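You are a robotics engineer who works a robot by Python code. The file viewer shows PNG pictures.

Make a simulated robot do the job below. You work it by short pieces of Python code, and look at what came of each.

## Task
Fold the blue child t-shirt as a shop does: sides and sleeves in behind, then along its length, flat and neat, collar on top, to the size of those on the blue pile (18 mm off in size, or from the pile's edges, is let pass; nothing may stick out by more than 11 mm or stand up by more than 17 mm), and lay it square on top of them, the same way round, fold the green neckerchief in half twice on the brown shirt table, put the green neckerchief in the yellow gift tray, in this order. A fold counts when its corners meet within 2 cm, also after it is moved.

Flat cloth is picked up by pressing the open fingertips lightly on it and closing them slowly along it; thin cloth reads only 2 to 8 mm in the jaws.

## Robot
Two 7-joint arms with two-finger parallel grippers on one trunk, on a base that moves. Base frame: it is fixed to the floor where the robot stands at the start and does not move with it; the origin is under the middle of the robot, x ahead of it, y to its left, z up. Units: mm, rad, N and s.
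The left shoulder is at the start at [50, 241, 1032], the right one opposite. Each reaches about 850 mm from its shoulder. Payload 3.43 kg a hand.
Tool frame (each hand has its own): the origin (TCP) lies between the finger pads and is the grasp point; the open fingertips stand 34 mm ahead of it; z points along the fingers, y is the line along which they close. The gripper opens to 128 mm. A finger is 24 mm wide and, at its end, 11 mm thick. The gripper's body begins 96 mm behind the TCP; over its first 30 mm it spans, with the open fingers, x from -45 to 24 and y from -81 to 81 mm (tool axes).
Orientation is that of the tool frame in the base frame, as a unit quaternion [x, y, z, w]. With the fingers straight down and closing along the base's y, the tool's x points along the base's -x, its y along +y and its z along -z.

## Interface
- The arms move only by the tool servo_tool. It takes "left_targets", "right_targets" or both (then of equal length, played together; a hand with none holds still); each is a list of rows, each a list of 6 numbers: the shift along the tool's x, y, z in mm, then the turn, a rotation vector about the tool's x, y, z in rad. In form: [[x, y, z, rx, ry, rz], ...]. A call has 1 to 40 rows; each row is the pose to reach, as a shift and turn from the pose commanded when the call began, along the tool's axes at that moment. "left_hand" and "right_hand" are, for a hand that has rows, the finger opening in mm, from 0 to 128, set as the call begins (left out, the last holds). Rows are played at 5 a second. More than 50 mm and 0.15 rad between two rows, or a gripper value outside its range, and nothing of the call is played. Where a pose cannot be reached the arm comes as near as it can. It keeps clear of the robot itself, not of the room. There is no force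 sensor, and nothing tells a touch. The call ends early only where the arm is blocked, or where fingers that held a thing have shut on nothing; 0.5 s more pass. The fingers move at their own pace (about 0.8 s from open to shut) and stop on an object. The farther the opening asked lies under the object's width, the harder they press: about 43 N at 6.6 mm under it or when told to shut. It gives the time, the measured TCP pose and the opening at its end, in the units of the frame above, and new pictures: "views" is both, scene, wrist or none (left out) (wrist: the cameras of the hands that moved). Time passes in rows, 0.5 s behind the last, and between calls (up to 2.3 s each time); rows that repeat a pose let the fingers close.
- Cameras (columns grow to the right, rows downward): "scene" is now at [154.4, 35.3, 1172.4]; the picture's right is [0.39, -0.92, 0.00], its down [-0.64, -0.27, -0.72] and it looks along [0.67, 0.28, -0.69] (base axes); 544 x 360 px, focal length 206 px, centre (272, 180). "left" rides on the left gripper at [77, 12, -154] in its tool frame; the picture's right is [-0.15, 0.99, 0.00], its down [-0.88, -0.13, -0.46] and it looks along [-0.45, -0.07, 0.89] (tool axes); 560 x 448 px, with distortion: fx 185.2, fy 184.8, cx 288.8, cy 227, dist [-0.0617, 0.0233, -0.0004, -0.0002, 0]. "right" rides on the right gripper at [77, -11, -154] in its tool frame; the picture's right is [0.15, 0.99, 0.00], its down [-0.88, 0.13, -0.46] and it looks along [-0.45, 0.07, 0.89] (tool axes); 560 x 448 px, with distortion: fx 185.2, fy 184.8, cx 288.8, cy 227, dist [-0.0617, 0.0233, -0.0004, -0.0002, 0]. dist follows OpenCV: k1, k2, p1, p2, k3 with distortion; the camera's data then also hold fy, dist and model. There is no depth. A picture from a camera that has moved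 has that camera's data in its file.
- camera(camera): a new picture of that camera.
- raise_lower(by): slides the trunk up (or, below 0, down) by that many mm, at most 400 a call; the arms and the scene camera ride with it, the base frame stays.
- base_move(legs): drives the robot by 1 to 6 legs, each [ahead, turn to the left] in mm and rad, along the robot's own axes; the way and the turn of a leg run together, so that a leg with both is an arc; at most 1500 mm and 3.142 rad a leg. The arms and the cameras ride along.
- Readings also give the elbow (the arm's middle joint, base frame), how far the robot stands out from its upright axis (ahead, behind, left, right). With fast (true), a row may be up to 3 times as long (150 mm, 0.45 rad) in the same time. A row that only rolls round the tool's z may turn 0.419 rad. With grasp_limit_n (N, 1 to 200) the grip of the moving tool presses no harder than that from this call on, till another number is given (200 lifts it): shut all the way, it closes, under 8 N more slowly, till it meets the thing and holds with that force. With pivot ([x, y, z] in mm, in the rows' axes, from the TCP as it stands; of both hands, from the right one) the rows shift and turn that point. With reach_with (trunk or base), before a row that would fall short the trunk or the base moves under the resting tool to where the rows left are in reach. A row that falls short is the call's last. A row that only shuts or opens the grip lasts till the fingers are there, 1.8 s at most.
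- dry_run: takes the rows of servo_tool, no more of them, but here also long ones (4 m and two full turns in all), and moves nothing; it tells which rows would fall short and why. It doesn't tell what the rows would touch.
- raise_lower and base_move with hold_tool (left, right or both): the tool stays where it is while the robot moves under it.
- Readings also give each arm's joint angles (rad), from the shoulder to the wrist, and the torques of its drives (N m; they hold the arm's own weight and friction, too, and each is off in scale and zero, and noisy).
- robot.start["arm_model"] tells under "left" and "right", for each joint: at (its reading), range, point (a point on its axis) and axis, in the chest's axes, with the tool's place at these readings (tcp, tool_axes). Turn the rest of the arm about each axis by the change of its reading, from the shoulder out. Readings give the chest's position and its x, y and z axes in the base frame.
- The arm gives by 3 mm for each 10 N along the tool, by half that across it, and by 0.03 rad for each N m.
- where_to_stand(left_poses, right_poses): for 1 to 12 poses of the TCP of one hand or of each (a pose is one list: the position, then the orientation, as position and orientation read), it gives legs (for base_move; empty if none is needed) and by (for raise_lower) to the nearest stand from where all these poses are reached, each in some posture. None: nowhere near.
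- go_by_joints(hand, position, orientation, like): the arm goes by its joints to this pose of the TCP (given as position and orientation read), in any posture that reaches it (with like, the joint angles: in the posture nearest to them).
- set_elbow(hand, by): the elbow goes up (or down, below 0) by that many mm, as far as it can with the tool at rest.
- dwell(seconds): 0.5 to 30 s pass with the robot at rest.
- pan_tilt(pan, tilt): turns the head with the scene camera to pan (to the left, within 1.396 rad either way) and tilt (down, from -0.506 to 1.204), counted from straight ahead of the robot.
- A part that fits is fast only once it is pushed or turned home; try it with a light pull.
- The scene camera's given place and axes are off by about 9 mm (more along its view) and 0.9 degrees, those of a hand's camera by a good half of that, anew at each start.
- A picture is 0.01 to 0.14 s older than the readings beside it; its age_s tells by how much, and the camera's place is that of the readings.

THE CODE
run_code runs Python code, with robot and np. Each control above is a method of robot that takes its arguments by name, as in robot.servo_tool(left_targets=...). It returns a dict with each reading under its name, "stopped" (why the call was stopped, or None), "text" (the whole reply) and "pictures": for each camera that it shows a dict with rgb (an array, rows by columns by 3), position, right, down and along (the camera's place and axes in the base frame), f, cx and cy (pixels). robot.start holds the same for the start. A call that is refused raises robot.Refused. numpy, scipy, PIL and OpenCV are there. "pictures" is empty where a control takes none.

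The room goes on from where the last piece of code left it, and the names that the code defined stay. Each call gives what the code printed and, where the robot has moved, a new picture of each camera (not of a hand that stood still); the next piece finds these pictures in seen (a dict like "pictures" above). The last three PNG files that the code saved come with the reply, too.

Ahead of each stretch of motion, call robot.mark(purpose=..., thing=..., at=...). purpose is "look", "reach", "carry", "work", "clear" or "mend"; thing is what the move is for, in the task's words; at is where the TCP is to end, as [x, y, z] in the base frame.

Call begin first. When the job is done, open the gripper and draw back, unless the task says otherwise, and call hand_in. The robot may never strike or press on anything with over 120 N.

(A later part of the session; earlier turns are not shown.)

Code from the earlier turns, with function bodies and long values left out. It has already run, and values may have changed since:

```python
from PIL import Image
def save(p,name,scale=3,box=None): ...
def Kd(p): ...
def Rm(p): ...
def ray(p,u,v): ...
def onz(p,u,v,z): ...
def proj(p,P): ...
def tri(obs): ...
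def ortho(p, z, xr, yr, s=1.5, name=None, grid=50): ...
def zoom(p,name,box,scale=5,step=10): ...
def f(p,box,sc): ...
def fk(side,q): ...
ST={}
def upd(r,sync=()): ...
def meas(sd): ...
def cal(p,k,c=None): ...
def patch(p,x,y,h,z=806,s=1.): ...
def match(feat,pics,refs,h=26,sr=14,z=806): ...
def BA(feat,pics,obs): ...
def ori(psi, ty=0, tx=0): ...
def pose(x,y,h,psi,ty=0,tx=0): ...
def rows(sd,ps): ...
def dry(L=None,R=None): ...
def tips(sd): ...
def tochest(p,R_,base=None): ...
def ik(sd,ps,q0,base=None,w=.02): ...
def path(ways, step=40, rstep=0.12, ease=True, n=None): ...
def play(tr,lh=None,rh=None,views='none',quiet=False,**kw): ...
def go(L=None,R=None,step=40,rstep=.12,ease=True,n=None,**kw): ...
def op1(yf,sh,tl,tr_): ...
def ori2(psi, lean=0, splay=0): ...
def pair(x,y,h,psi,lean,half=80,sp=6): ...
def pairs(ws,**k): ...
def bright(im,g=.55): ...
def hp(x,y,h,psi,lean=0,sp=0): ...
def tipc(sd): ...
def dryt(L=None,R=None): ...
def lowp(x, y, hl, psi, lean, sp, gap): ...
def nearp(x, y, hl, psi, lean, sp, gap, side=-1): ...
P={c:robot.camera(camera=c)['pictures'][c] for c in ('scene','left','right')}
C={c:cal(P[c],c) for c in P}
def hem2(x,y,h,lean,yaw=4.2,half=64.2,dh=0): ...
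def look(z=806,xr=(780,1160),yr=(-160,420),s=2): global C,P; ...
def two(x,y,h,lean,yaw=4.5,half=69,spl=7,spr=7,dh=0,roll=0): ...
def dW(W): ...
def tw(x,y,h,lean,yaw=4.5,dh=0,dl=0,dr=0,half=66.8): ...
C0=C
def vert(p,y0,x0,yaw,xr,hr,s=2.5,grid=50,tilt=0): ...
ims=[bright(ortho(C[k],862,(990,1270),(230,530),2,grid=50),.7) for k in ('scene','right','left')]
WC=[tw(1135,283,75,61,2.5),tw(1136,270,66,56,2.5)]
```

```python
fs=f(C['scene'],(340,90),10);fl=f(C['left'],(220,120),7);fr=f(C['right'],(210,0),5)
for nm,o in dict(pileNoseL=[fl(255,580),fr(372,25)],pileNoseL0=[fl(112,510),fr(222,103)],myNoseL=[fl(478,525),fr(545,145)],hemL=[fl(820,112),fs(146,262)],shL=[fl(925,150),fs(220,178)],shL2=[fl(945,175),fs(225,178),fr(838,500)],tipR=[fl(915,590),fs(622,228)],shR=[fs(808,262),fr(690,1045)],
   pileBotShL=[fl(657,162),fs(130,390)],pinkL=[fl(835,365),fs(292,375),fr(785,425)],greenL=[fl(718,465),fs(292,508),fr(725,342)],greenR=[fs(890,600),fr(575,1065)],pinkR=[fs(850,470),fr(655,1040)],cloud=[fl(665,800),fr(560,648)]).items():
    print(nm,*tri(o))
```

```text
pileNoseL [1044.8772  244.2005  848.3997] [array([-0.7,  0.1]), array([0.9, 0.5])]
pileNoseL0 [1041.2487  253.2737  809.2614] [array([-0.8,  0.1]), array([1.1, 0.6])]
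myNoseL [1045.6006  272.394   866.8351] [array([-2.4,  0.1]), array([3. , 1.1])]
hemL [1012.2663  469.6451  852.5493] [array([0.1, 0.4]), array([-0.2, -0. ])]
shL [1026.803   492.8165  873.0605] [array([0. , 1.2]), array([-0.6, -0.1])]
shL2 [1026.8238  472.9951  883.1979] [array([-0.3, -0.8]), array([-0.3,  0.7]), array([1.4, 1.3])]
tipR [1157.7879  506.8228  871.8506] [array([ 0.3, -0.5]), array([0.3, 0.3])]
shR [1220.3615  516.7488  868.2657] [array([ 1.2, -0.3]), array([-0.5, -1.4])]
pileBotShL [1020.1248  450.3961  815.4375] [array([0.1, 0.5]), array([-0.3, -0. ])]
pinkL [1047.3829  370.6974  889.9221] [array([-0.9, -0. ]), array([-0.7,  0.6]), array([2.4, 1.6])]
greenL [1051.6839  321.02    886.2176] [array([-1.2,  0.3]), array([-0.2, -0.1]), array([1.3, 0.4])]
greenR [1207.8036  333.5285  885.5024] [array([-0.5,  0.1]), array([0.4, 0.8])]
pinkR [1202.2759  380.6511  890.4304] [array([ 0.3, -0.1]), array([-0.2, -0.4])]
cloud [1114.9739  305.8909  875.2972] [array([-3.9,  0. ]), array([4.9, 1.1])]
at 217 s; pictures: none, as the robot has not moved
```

```python
r=go(*[[p] for p in tw(1136.5,264,71.5,55,2.5)],n=2,quiet=True)
robot.mark(purpose='clear',thing='blue child t-shirt',at=[1064,195,925])
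WC=[tw(1136.5,264,73,55,2.5),tw(1136.5,264,76,55,2.5),tw(1136.5,262,77,55,2.5),tw(1137,250,78,54,2.5),tw(1137,232,86,51,2.5),tw(1136,218,108,47,2.5,half=69),tw(1135,214,135,43,2.5,half=72),tw(1135,214,148,41,2.5,half=73)]
print(dW(WC))
r=play({'left':[a for a,b in WC],'right':[b for a,b in WC]},lh=20,rh=20)
print(ST['right_elbow'],ST['left_elbow'])
look()
save(bright(P['scene']['rgb'],.7),'s.png',10,(340,90,460,200))
save(bright(P['left']['rgb'],.7),'l.png',7,(180,130,380,310))
save(bright(P['right']['rgb'],.7),'r.png',5,(180,20,420,260))
```

```text
every row is in reach
left t 220.3 tips [1062.6  209.6  148.5] err [ 0.4 -1.1  0.6] rot 0.009 gap 20.3 q [1.669, -0.087, -1.693, 1.604, 0.941, -1.464, 0.199] tq [17.48, -0.61, 4.2, -0.64]
right t 220.3 tips [1208.3  216.7  148.5] err [ 0.3 -0.4  0.5] rot 0.005 gap 19.9 q [0.527, 0.967, -0.353, 2.203, -2.253, 1.443, -0.918] tq [7.24, 5.08, 7.15, 2.33]
[1430.0, -154.0, 1015.0] [744.0, 46.0, 1190.0]
at 220 s; pictures: scene, right, left, s.png, l.png, r.png
```

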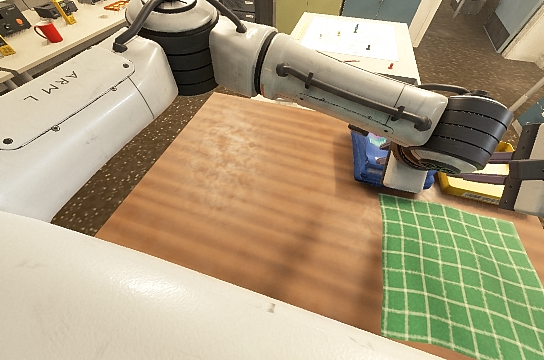

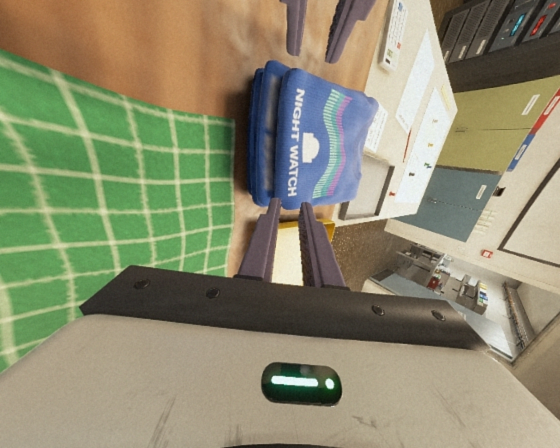

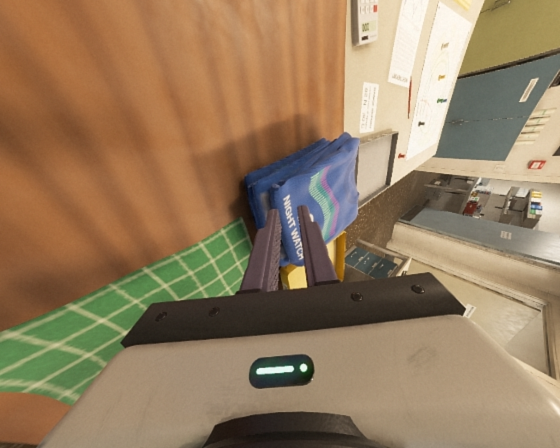

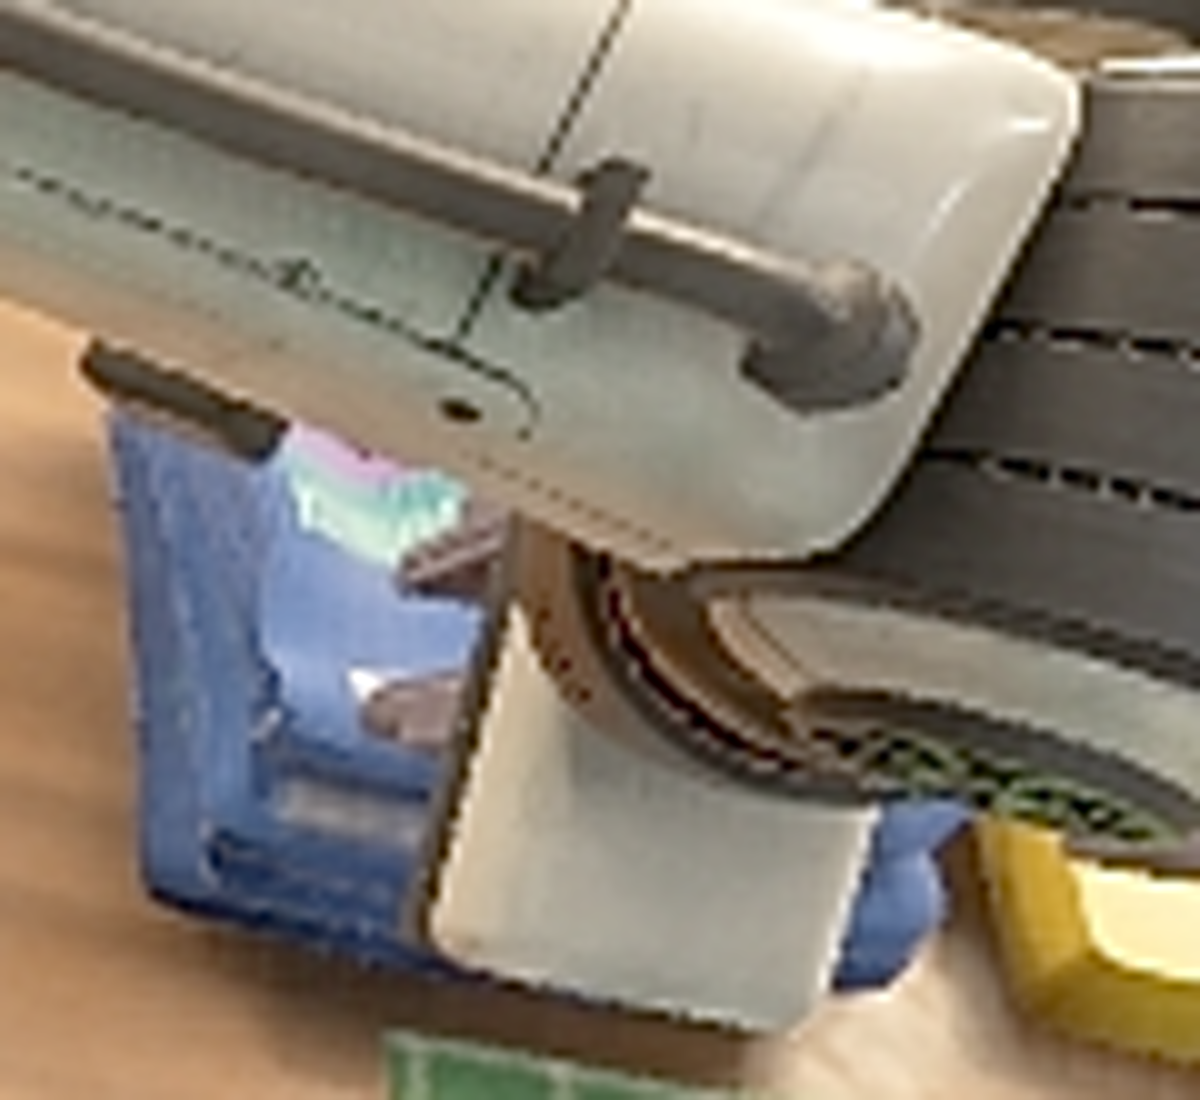

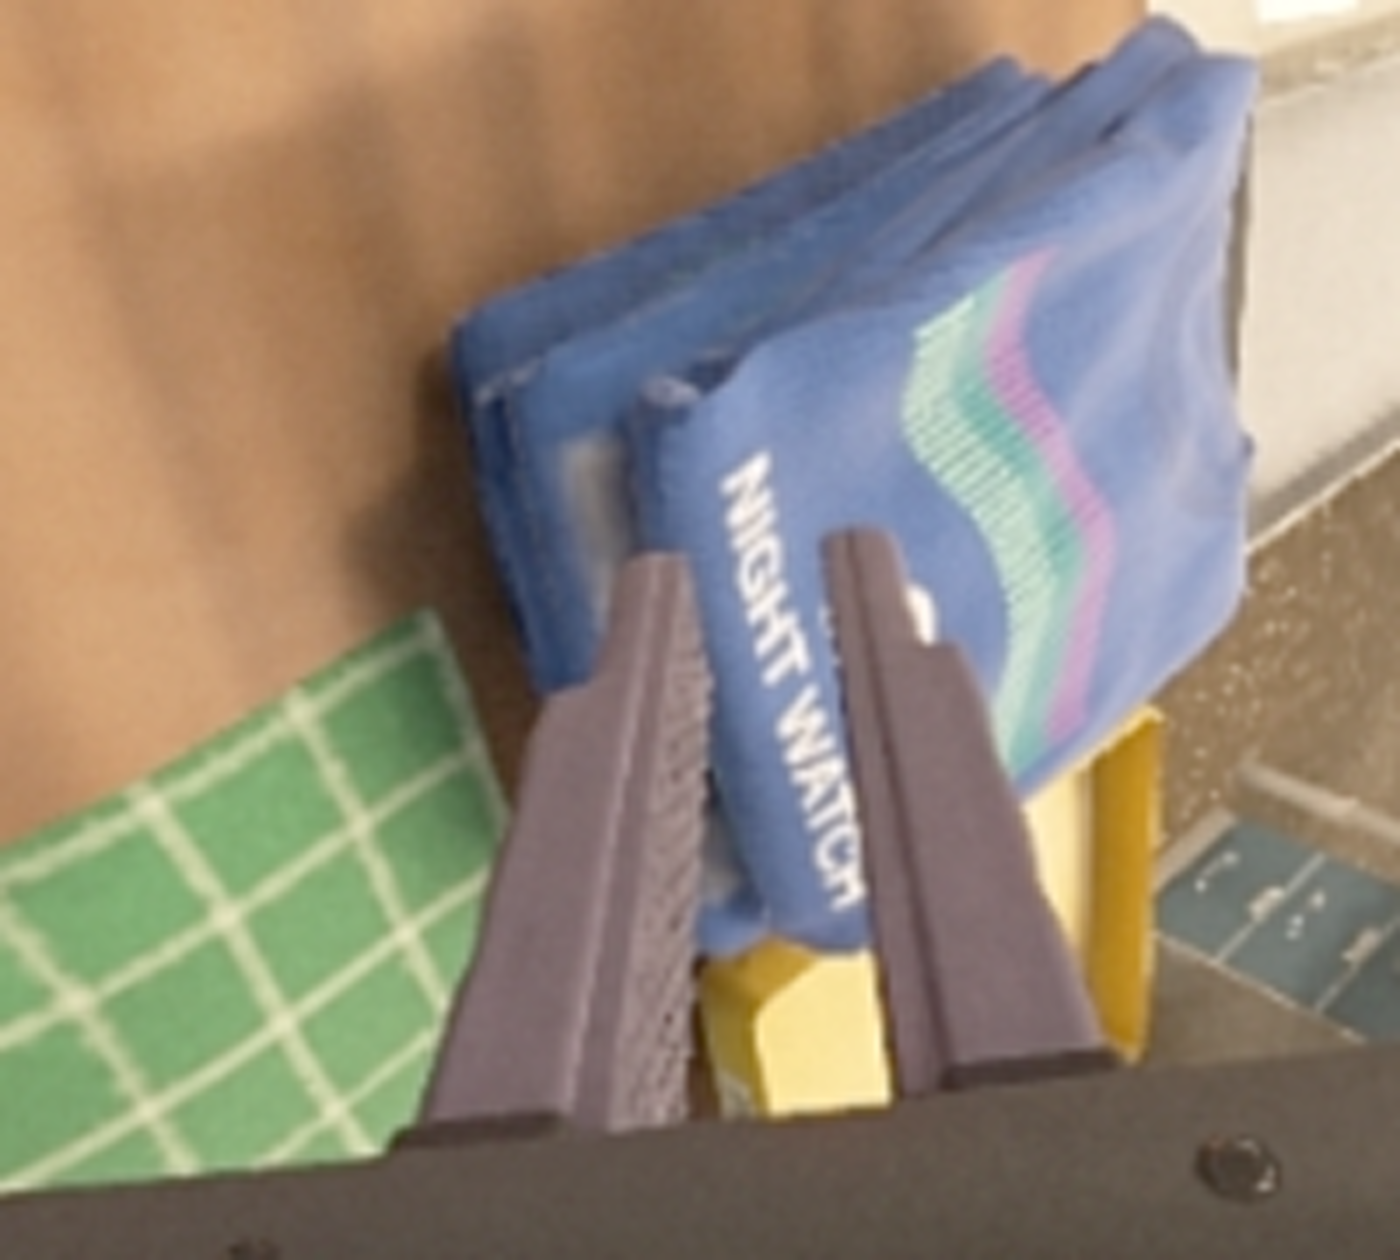

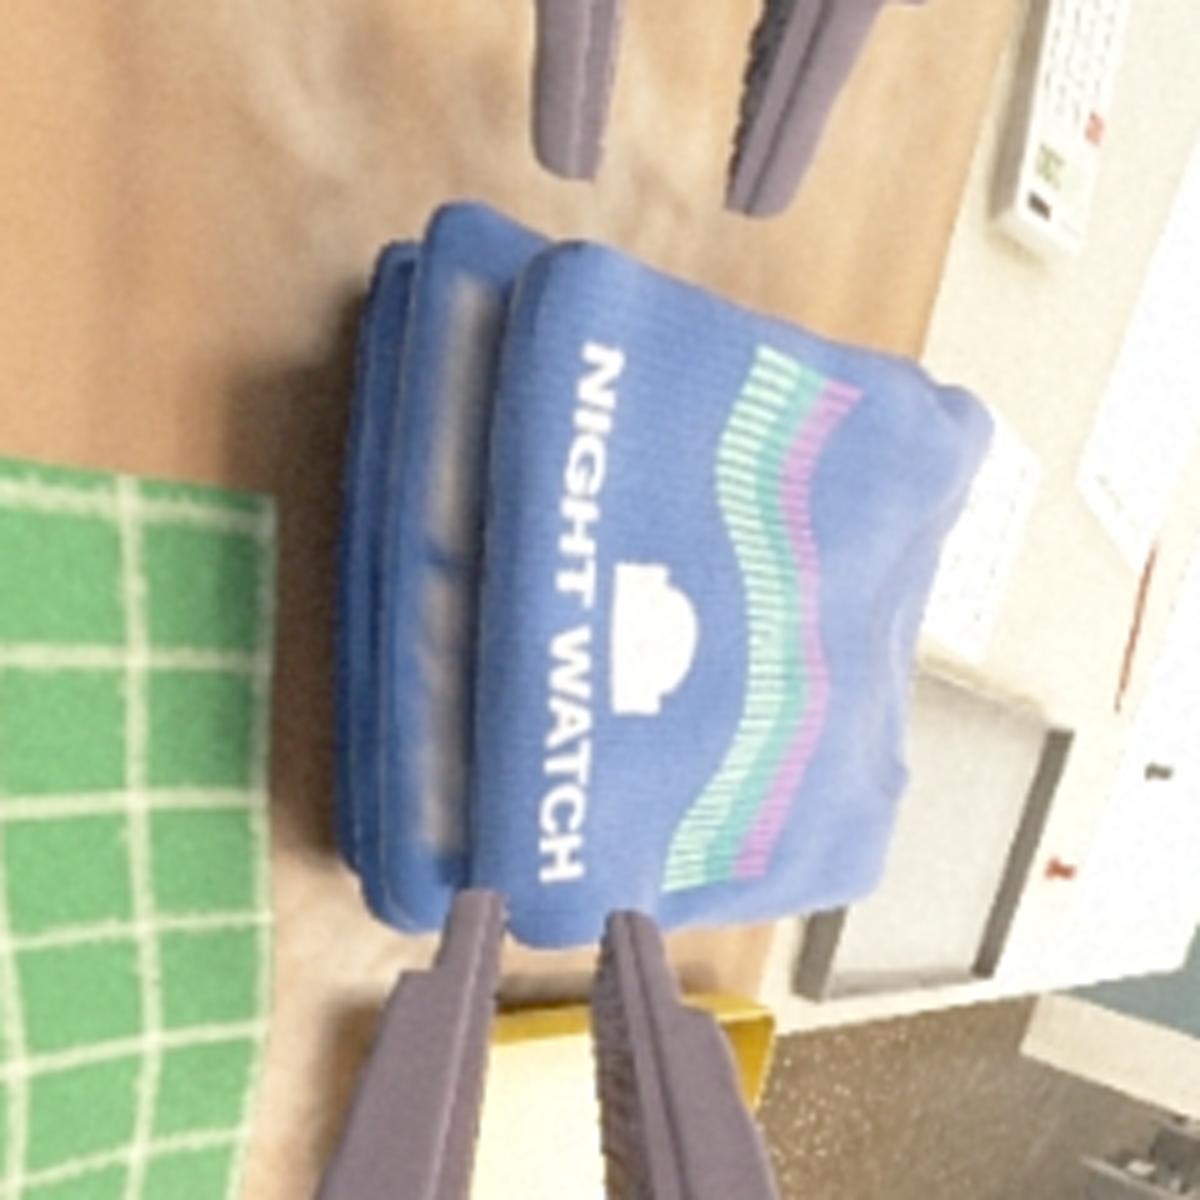

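```python
look()
CA=C
fl=f(C['left'],(180,130),7);fr=f(C['right'],(180,20),5)
pts=dict(kerch=[fl(428,608),fr(275,497)],kx1=[fl(298,712),fr(128,493)],kx2=[fl(360,830),fr(137,660)],kx3=[fl(227,915),fr(-5,655)],
 N=[fl(768,455),fr(622,350)],H=[fl(835,910),fr(543,880)],greenL=[fl(917,328),fr(760,347)],pinkL=[fl(1058,250),fr(860,395)],pinkR=[fl(1080,730),fr(762,877)],
 tipR=[fl(1252,440),fr(908,768)],shR=[fl(1243,600),fr(872,897)],shL=[fl(1255,62),fr(990,410)],noseL=[fl(650,385),fr(545,250)],pileNoseL=[fl(510,385),fr(440,208)],botNoseL=[fl(455,325),fr(385,245)])
for nm,o in pts.items(): print(nm,*tri(o))
ims=[bright(ortho(C[k],z,(990,1270),(220,530),2,grid=50),.7) for z in (880,) for k in ('right','left')]
Image.fromarray(np.hstack(ims)).save('o3.png')
print(C['left']['position'],C['right']['position'])
```

```text
kerch [1113.3038  216.3268  798.3546] [array([-0.6,  0.1]), array([0.7, 0.2])]
kx1 [1123.6355  174.5729  800.3649] [array([-0.8,  0.2]), array([1.2, 0.4])]
kx2 [1165.449   180.005   797.9045] [array([-0.8,  0.2]), array([1. , 0.3])]
kx3 [1170.0046  142.2395  797.4646] [array([ 0.1, -0. ]), array([-0.1, -0. ])]
N [1069.2991  264.8744  884.4646] [array([-1.4,  0.1]), array([1.6, 0.5])]
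H [1206.6077  271.898   882.0872] [array([-0.5,  0. ]), array([0.6, 0.2])]
greenL [1052.673   309.1825  890.0543] [array([-0.9,  0. ]), array([1. , 0.3])]
pinkL [1047.0402  359.8386  890.884 ] [array([-0.9, -0. ]), array([1. , 0.2])]
pinkR [1201.3574  378.082   885.8551] [array([-0.3, -0. ]), array([0.3, 0.1])]
tipR [1150.2586  503.061   866.8888] [array([-0.7, -0.1]), array([0.7, 0.2])]
shR [1211.1348  496.4813  871.4248] [array([-0.8, -0.1]), array([0.8, 0.2])]
shL [1018.0784  455.8805  884.6622] [array([-1.5,  0. ]), array([1.5, 0.2])]
noseL [1051.1967  248.6507  867.9023] [array([-1.4,  0.1]), array([1.6, 0.6])]
pileNoseL [1047.4007  227.2447  849.6257] [array([-0.5,  0.1]), array([0.6, 0.3])]
botNoseL [1042.8971  237.7665  808.0757] [array([-0.9,  0.1]), array([1.1, 0.5])]
[ 965.6974   97.7652 1092.2666] [1161.6461   81.1654 1084.4092]
at 220 s; pictures: o3.png
```

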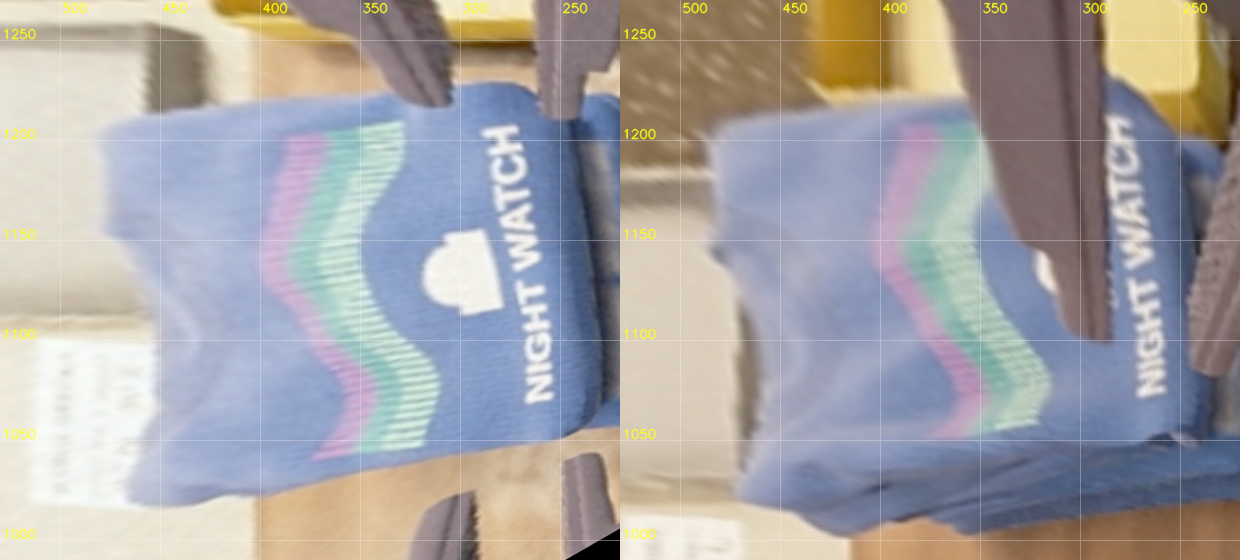

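```python
def xl(y): return 1064-(y-250)*.15
def xr(y): return 1214-(y-285)*.085
def ln_(y): return 18+(y-270)*.15
def patp(y,hl,hr,dyr=12):
    return lowp(xl(y),y,hl,181,ln_(y),-6,0),lowp(xr(y+dyr),y+dyr,hr,183,ln_(y),6,0)
W=[patp(262,112,112)]
for y in (266,300,335,370,405,436):
    W+=[patp(y,98,98),patp(y,66,68),patp(y+6,98,98)]
W+=[patp(400,170,170)]
print(dW(W))
```

```text
left hand would fall short: row 17, 18, 19 (row 17: the arm would meet the robot's body; short by 9.0 mm and 0.017 rad; another posture of the arm reaches the last pose; with reach_with the robot looks for a place from which the rows are in reach)
at 220 s; pictures: scene
```

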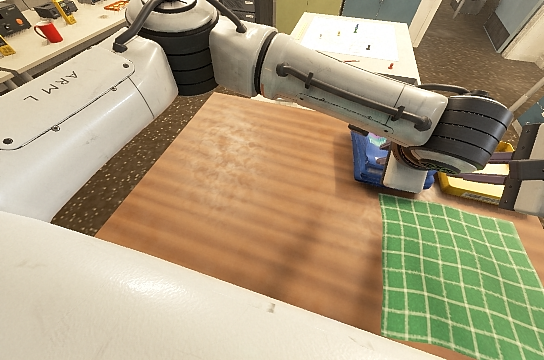

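```python
def patp(y,hl,hr,dyr=12):
    return lowp(xl(y),y,hl,181-max(0,y-330)*.06,ln_(y)+2,-6,0),lowp(xr(y+dyr),y+dyr,hr,183,ln_(y)+2,6,0)
robot.mark(purpose='work',thing='blue child t-shirt',at=[1050,325,900])
t0=path({'left':[patp(266,102,102)[0]],'right':[patp(266,102,102)[1]]},step=30,rstep=.11)
W=[]
for y in (266,301,336):
    W+=[patp(y,80,80),patp(y,66,67),patp(y,66,67),patp(y+2,86,86),patp(y+20,100,100)]
    if y<330: W+=[patp(y+35,96,96)]
W+=[patp(362,120,120),patp(364,132,132)]
tr={'left':t0['left']+[a for a,b in W],'right':t0['right']+[b for a,b in W]}
print(dryt(tr['left'],tr['right']),len(tr['left']))
r=play(tr,lh=0,rh=0)
print(ST['right_elbow'],ST['left_elbow'])
look()
save(bright(P['left']['rgb'],.7),'l.png',5,(140,130,400,330))
save(bright(P['right']['rgb'],.7),'r.png',4,(130,0,420,280))
ims=[bright(ortho(C[k],z,(990,1270),(220,530),2,grid=50),.7) for z in (880,) for k in ('right','left')]
Image.fromarray(np.hstack(ims)).save('o3.png')
```

```text
every row is in reach 24
left t 225.9 tips [1047.7  363.   138.8] err [ 0.9 -0.8 -0.3] rot 0.007 gap 0.0 q [1.606, -0.178, -1.641, 0.846, 1.178, -1.148, -0.487] tq [21.3, -0.35, 3.28, -0.44]
right t 225.9 tips [1206.3  376.   139. ] err [-0.   0.1 -0.1] rot 0.006 gap 0.0 q [1.021, 0.588, -0.611, 1.398, -2.302, 1.449, -1.243] tq [12.61, 2.41, 6.45, 3.76]
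[1341.0, -27.0, 1037.0] [771.0, 42.0, 1171.0]
at 226 s; pictures: scene, right, left, l.png, r.png, o3.png
```

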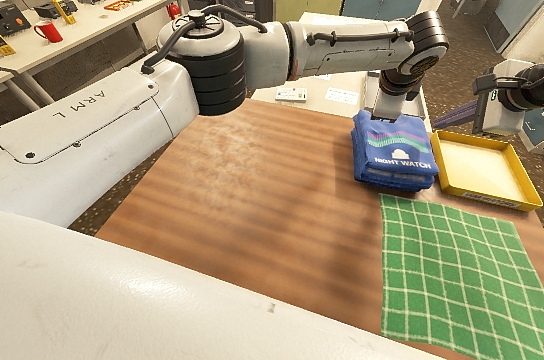

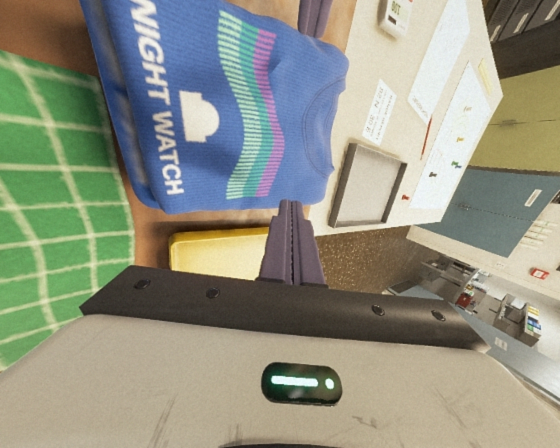

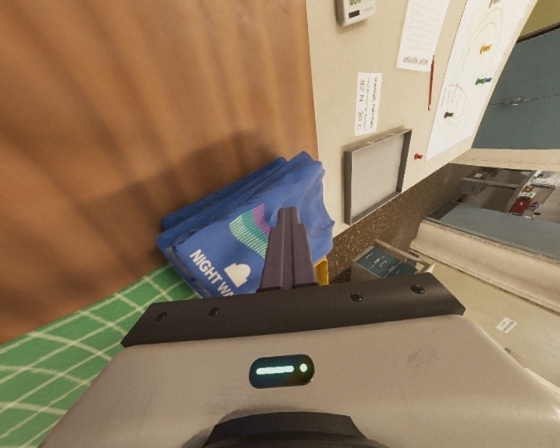

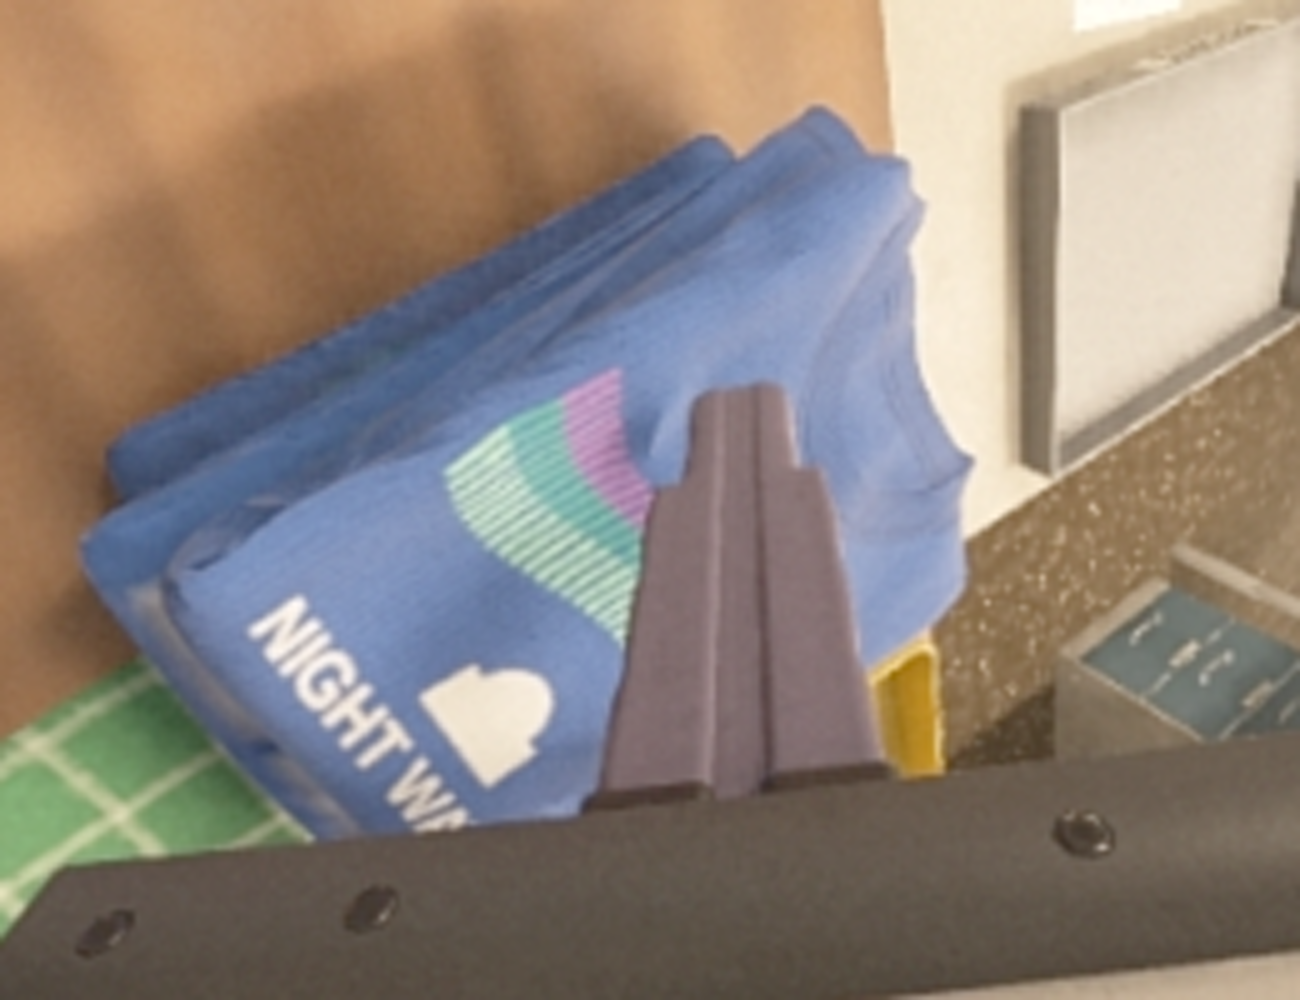

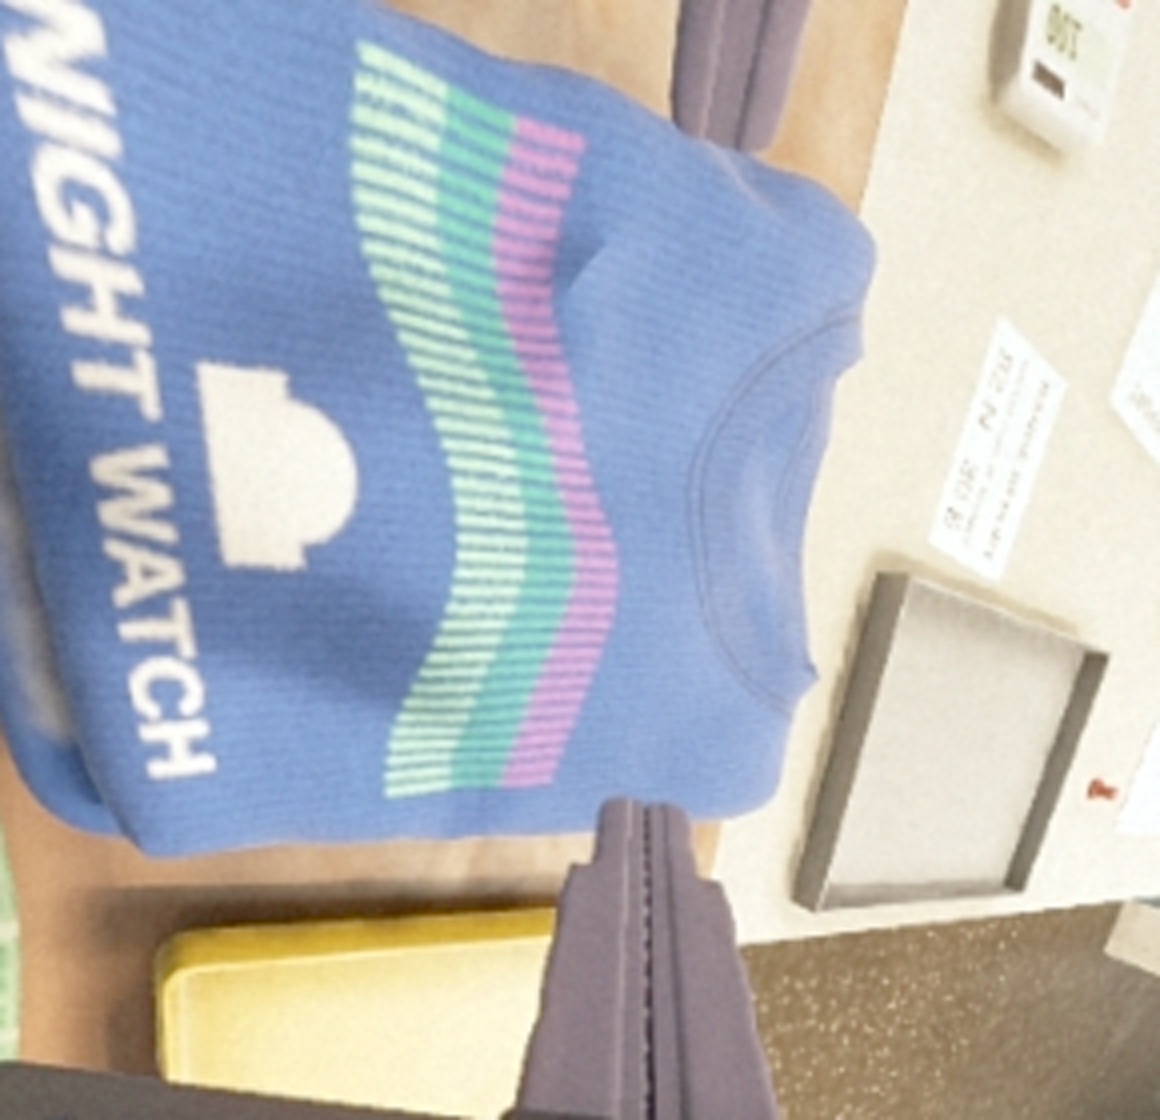

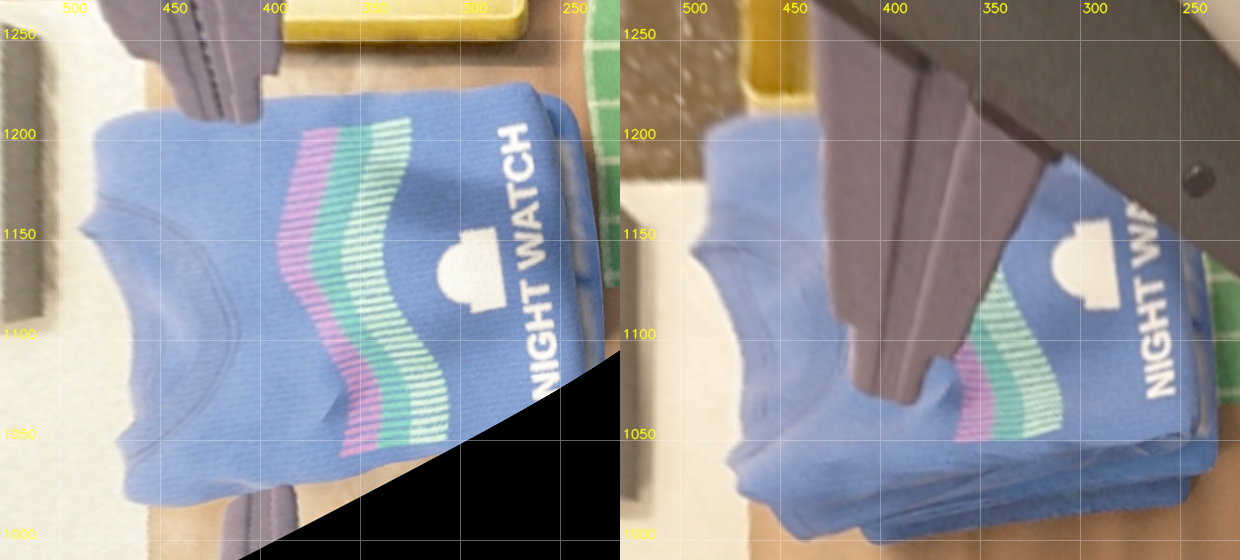

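```python
CB=C
fl=f(C['left'],(140,130),5);fr=f(C['right'],(130,0),4)
pts=dict(greenL=[fl(445,472),fr(360,42)],pinkL=[fl(620,369),fr(584,136)],pinkL2=[fl(565,395),fr(518,117)],cloudL=[fl(420,697),fr(196,364)],cloudR=[fl(490,787),fr(224,566)],
 tipR=[fl(974,461),fr(818,677)],tipL=[fl(926,205),fr(862,356)],shL=[fl(905,160),fr(873,245)],shR=[fl(960,592),fr(770,803)],N=[fl(302,597),fr(52,0)],gray=[fl(1057,108),fr(907,572)],gray2=[fl(1055,475),fr(815,910)])
for nm,o in pts.items(): print(nm,*tri(o))
save(bright(P['scene']['rgb'],.7),'s.png',10,(340,90,460,200))
print(C['left']['position'],C['right']['position'])
```

```text
greenL [1053.2384  307.0504  885.6559] [array([-1.3,  0.4]), array([2.1, 1.3])]
pinkL [1045.2649  357.5241  887.8759] [array([-1.3,  0.2]), array([1.8, 0.8])]
pinkL2 [1047.6455  342.3488  884.2308] [array([-1.4,  0.3]), array([2., 1.])]
cloudL [1117.2087  278.4946  878.9329] [array([-1.3,  0.5]), array([2.4, 0.9])]
cloudR [1156.8429  284.1305  883.3496] [array([-1.3,  0.6]), array([2.4, 0.6])]
tipR [1155.0856  505.6607  867.3489] [array([-0.6, -0. ]), array([0.6, 0.2])]
tipL [1043.3676  485.7591  868.5879] [array([-0.9,  0. ]), array([1. , 0.2])]
shL [1021.4129  465.2915  882.1864] [array([-1.2,  0.1]), array([1.3, 0.3])]
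shR [1208.2587  486.6836  875.8612] [array([-0.5, -0. ]), array([0.6, 0.2])]
N [1071.7054  261.8053  879.505 ] [array([-3.8,  1.7]), array([9.1, 6.1])]
gray [1074.8197  709.1278  739.452 ] [array([-0.7,  0. ]), array([0.6, 0.2])]
gray2 [1326.5858  717.2341  736.154 ] [array([-0.6, -0.1]), array([0.7, 0.2])]
[ 945.1582  275.4486 1095.0341] [1156.8295  258.1333 1089.5394]
at 226 s; pictures: s.png
```

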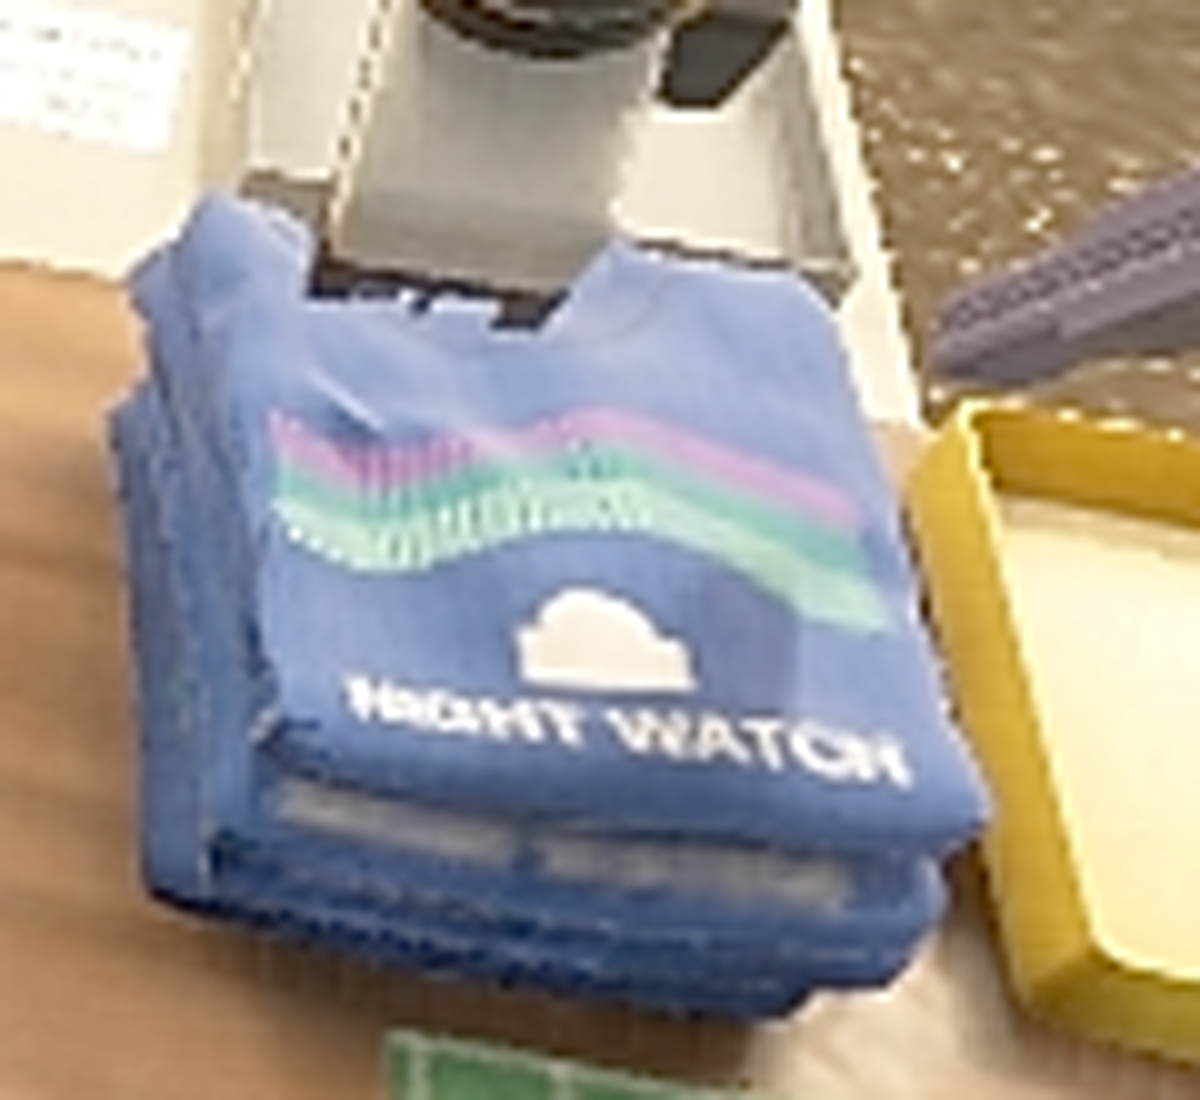

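```python
ims=[bright(ortho(c['scene'],805,(980,1300),(200,520),2,grid=20),.6) for c in (C0,CB)]
Image.fromarray(np.hstack(ims)).save('o3.png')
ims=[bright(ortho(c['left'],808,(980,1160),(200,520),2,grid=20),.6) for c in (C0,CA,CB)]
Image.fromarray(np.hstack(ims)).save('o4.png')
ims=[bright(ortho(c['right'],850,(1000,1280),(200,320),3,grid=20),.6) for c in (CA,CB)]+[bright(ortho(c['left'],850,(1000,1280),(200,320),3,grid=20),.6) for c in (CA,CB)]
Image.fromarray(np.hstack(ims)).save('o5.png')
```

```text
at 226 s; pictures: o3.png, o4.png, o5.png
```

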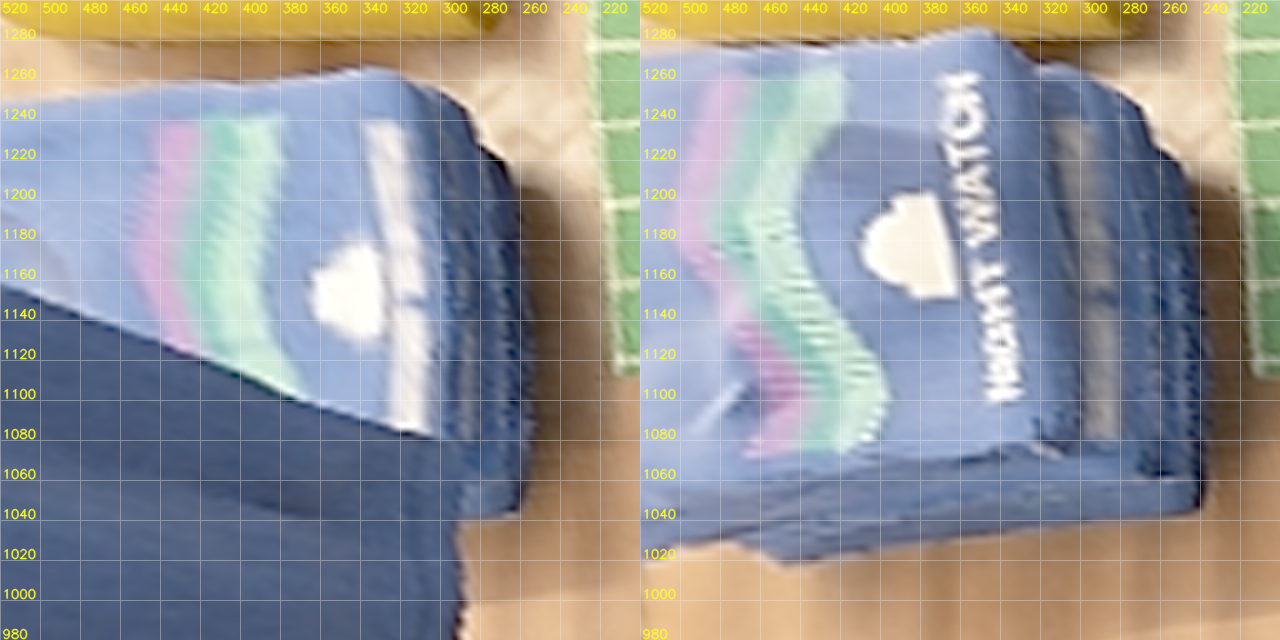

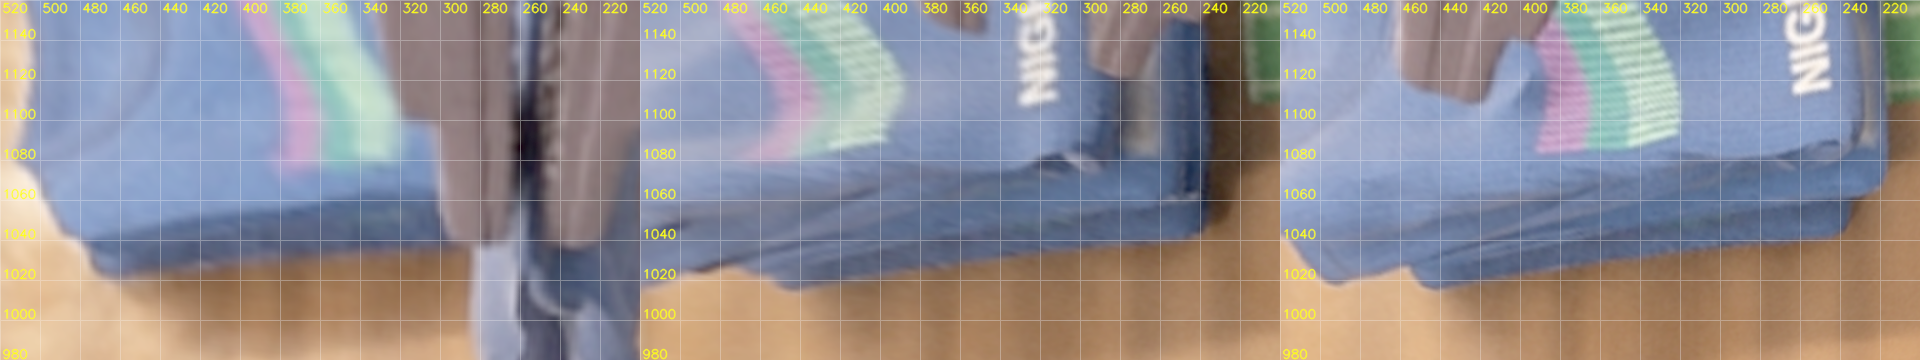

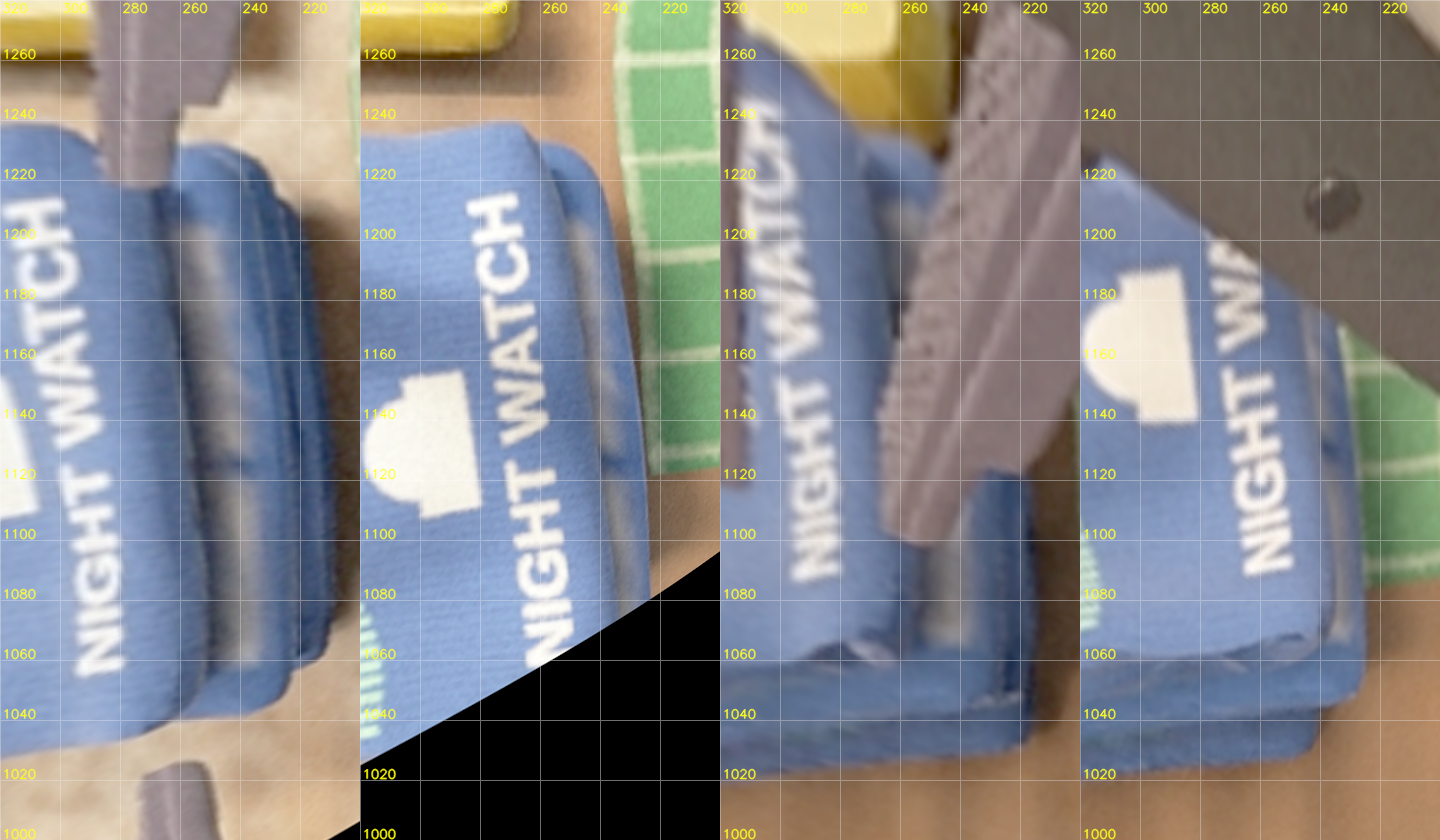

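```python
def nz(dy,h,lean,dx=0,dyr=0):
    return hp(1072+dx,243.8+dy,h,186,lean,-6),hp(1204+dx,260+dy+dyr,h,186,lean,6)
W=[nz(30,112,20),nz(0,98,15),nz(0,65.5,15)]
print(dW(W+[nz(8,65.5,15),nz(0,90,25),nz(-25,75,25),nz(-30,110,25)]))
robot.mark(purpose='mend',thing='blue child t-shirt',at=[1069,235,898])
t0=path({'left':[a for a,b in W[:2]],'right':[b for a,b in W[:2]]},step=30,rstep=.1)
W2=[nz(0,86,15),nz(0,75,15),nz(0,68,15),nz(0,65.5,15)]
r=play({'left':t0['left']+[a for a,b in W2],'right':t0['right']+[b for a,b in W2]},lh=30,rh=30)
print(ST['right_elbow'])
look()
save(bright(P['left']['rgb'],.7),'l.png',6,(210,140,410,300))
save(bright(P['right']['rgb'],.7),'r.png',4,(200,0,470,280))
```

```text
every row is in reach
left t 228.3 tips [1072.1  241.9   66.8] err [ 0.1 -1.8  1.3] rot 0.004 gap 30.0 q [1.489, -0.215, -1.574, 0.96, 1.278, -1.365, -0.276] tq [17.5, -1.25, 2.92, 0.11]
right t 228.3 tips [1204.4  259.8   66.8] err [ 0.6 -0.3  1.2] rot 0.005 gap 30.0 q [0.885, 0.679, -0.627, 1.571, -2.142, 1.689, -1.176] tq [10.44, 3.13, 6.25, 3.01]
[1365.0, -59.0, 1017.0]
at 228 s; pictures: scene, right, left, l.png, r.png
```

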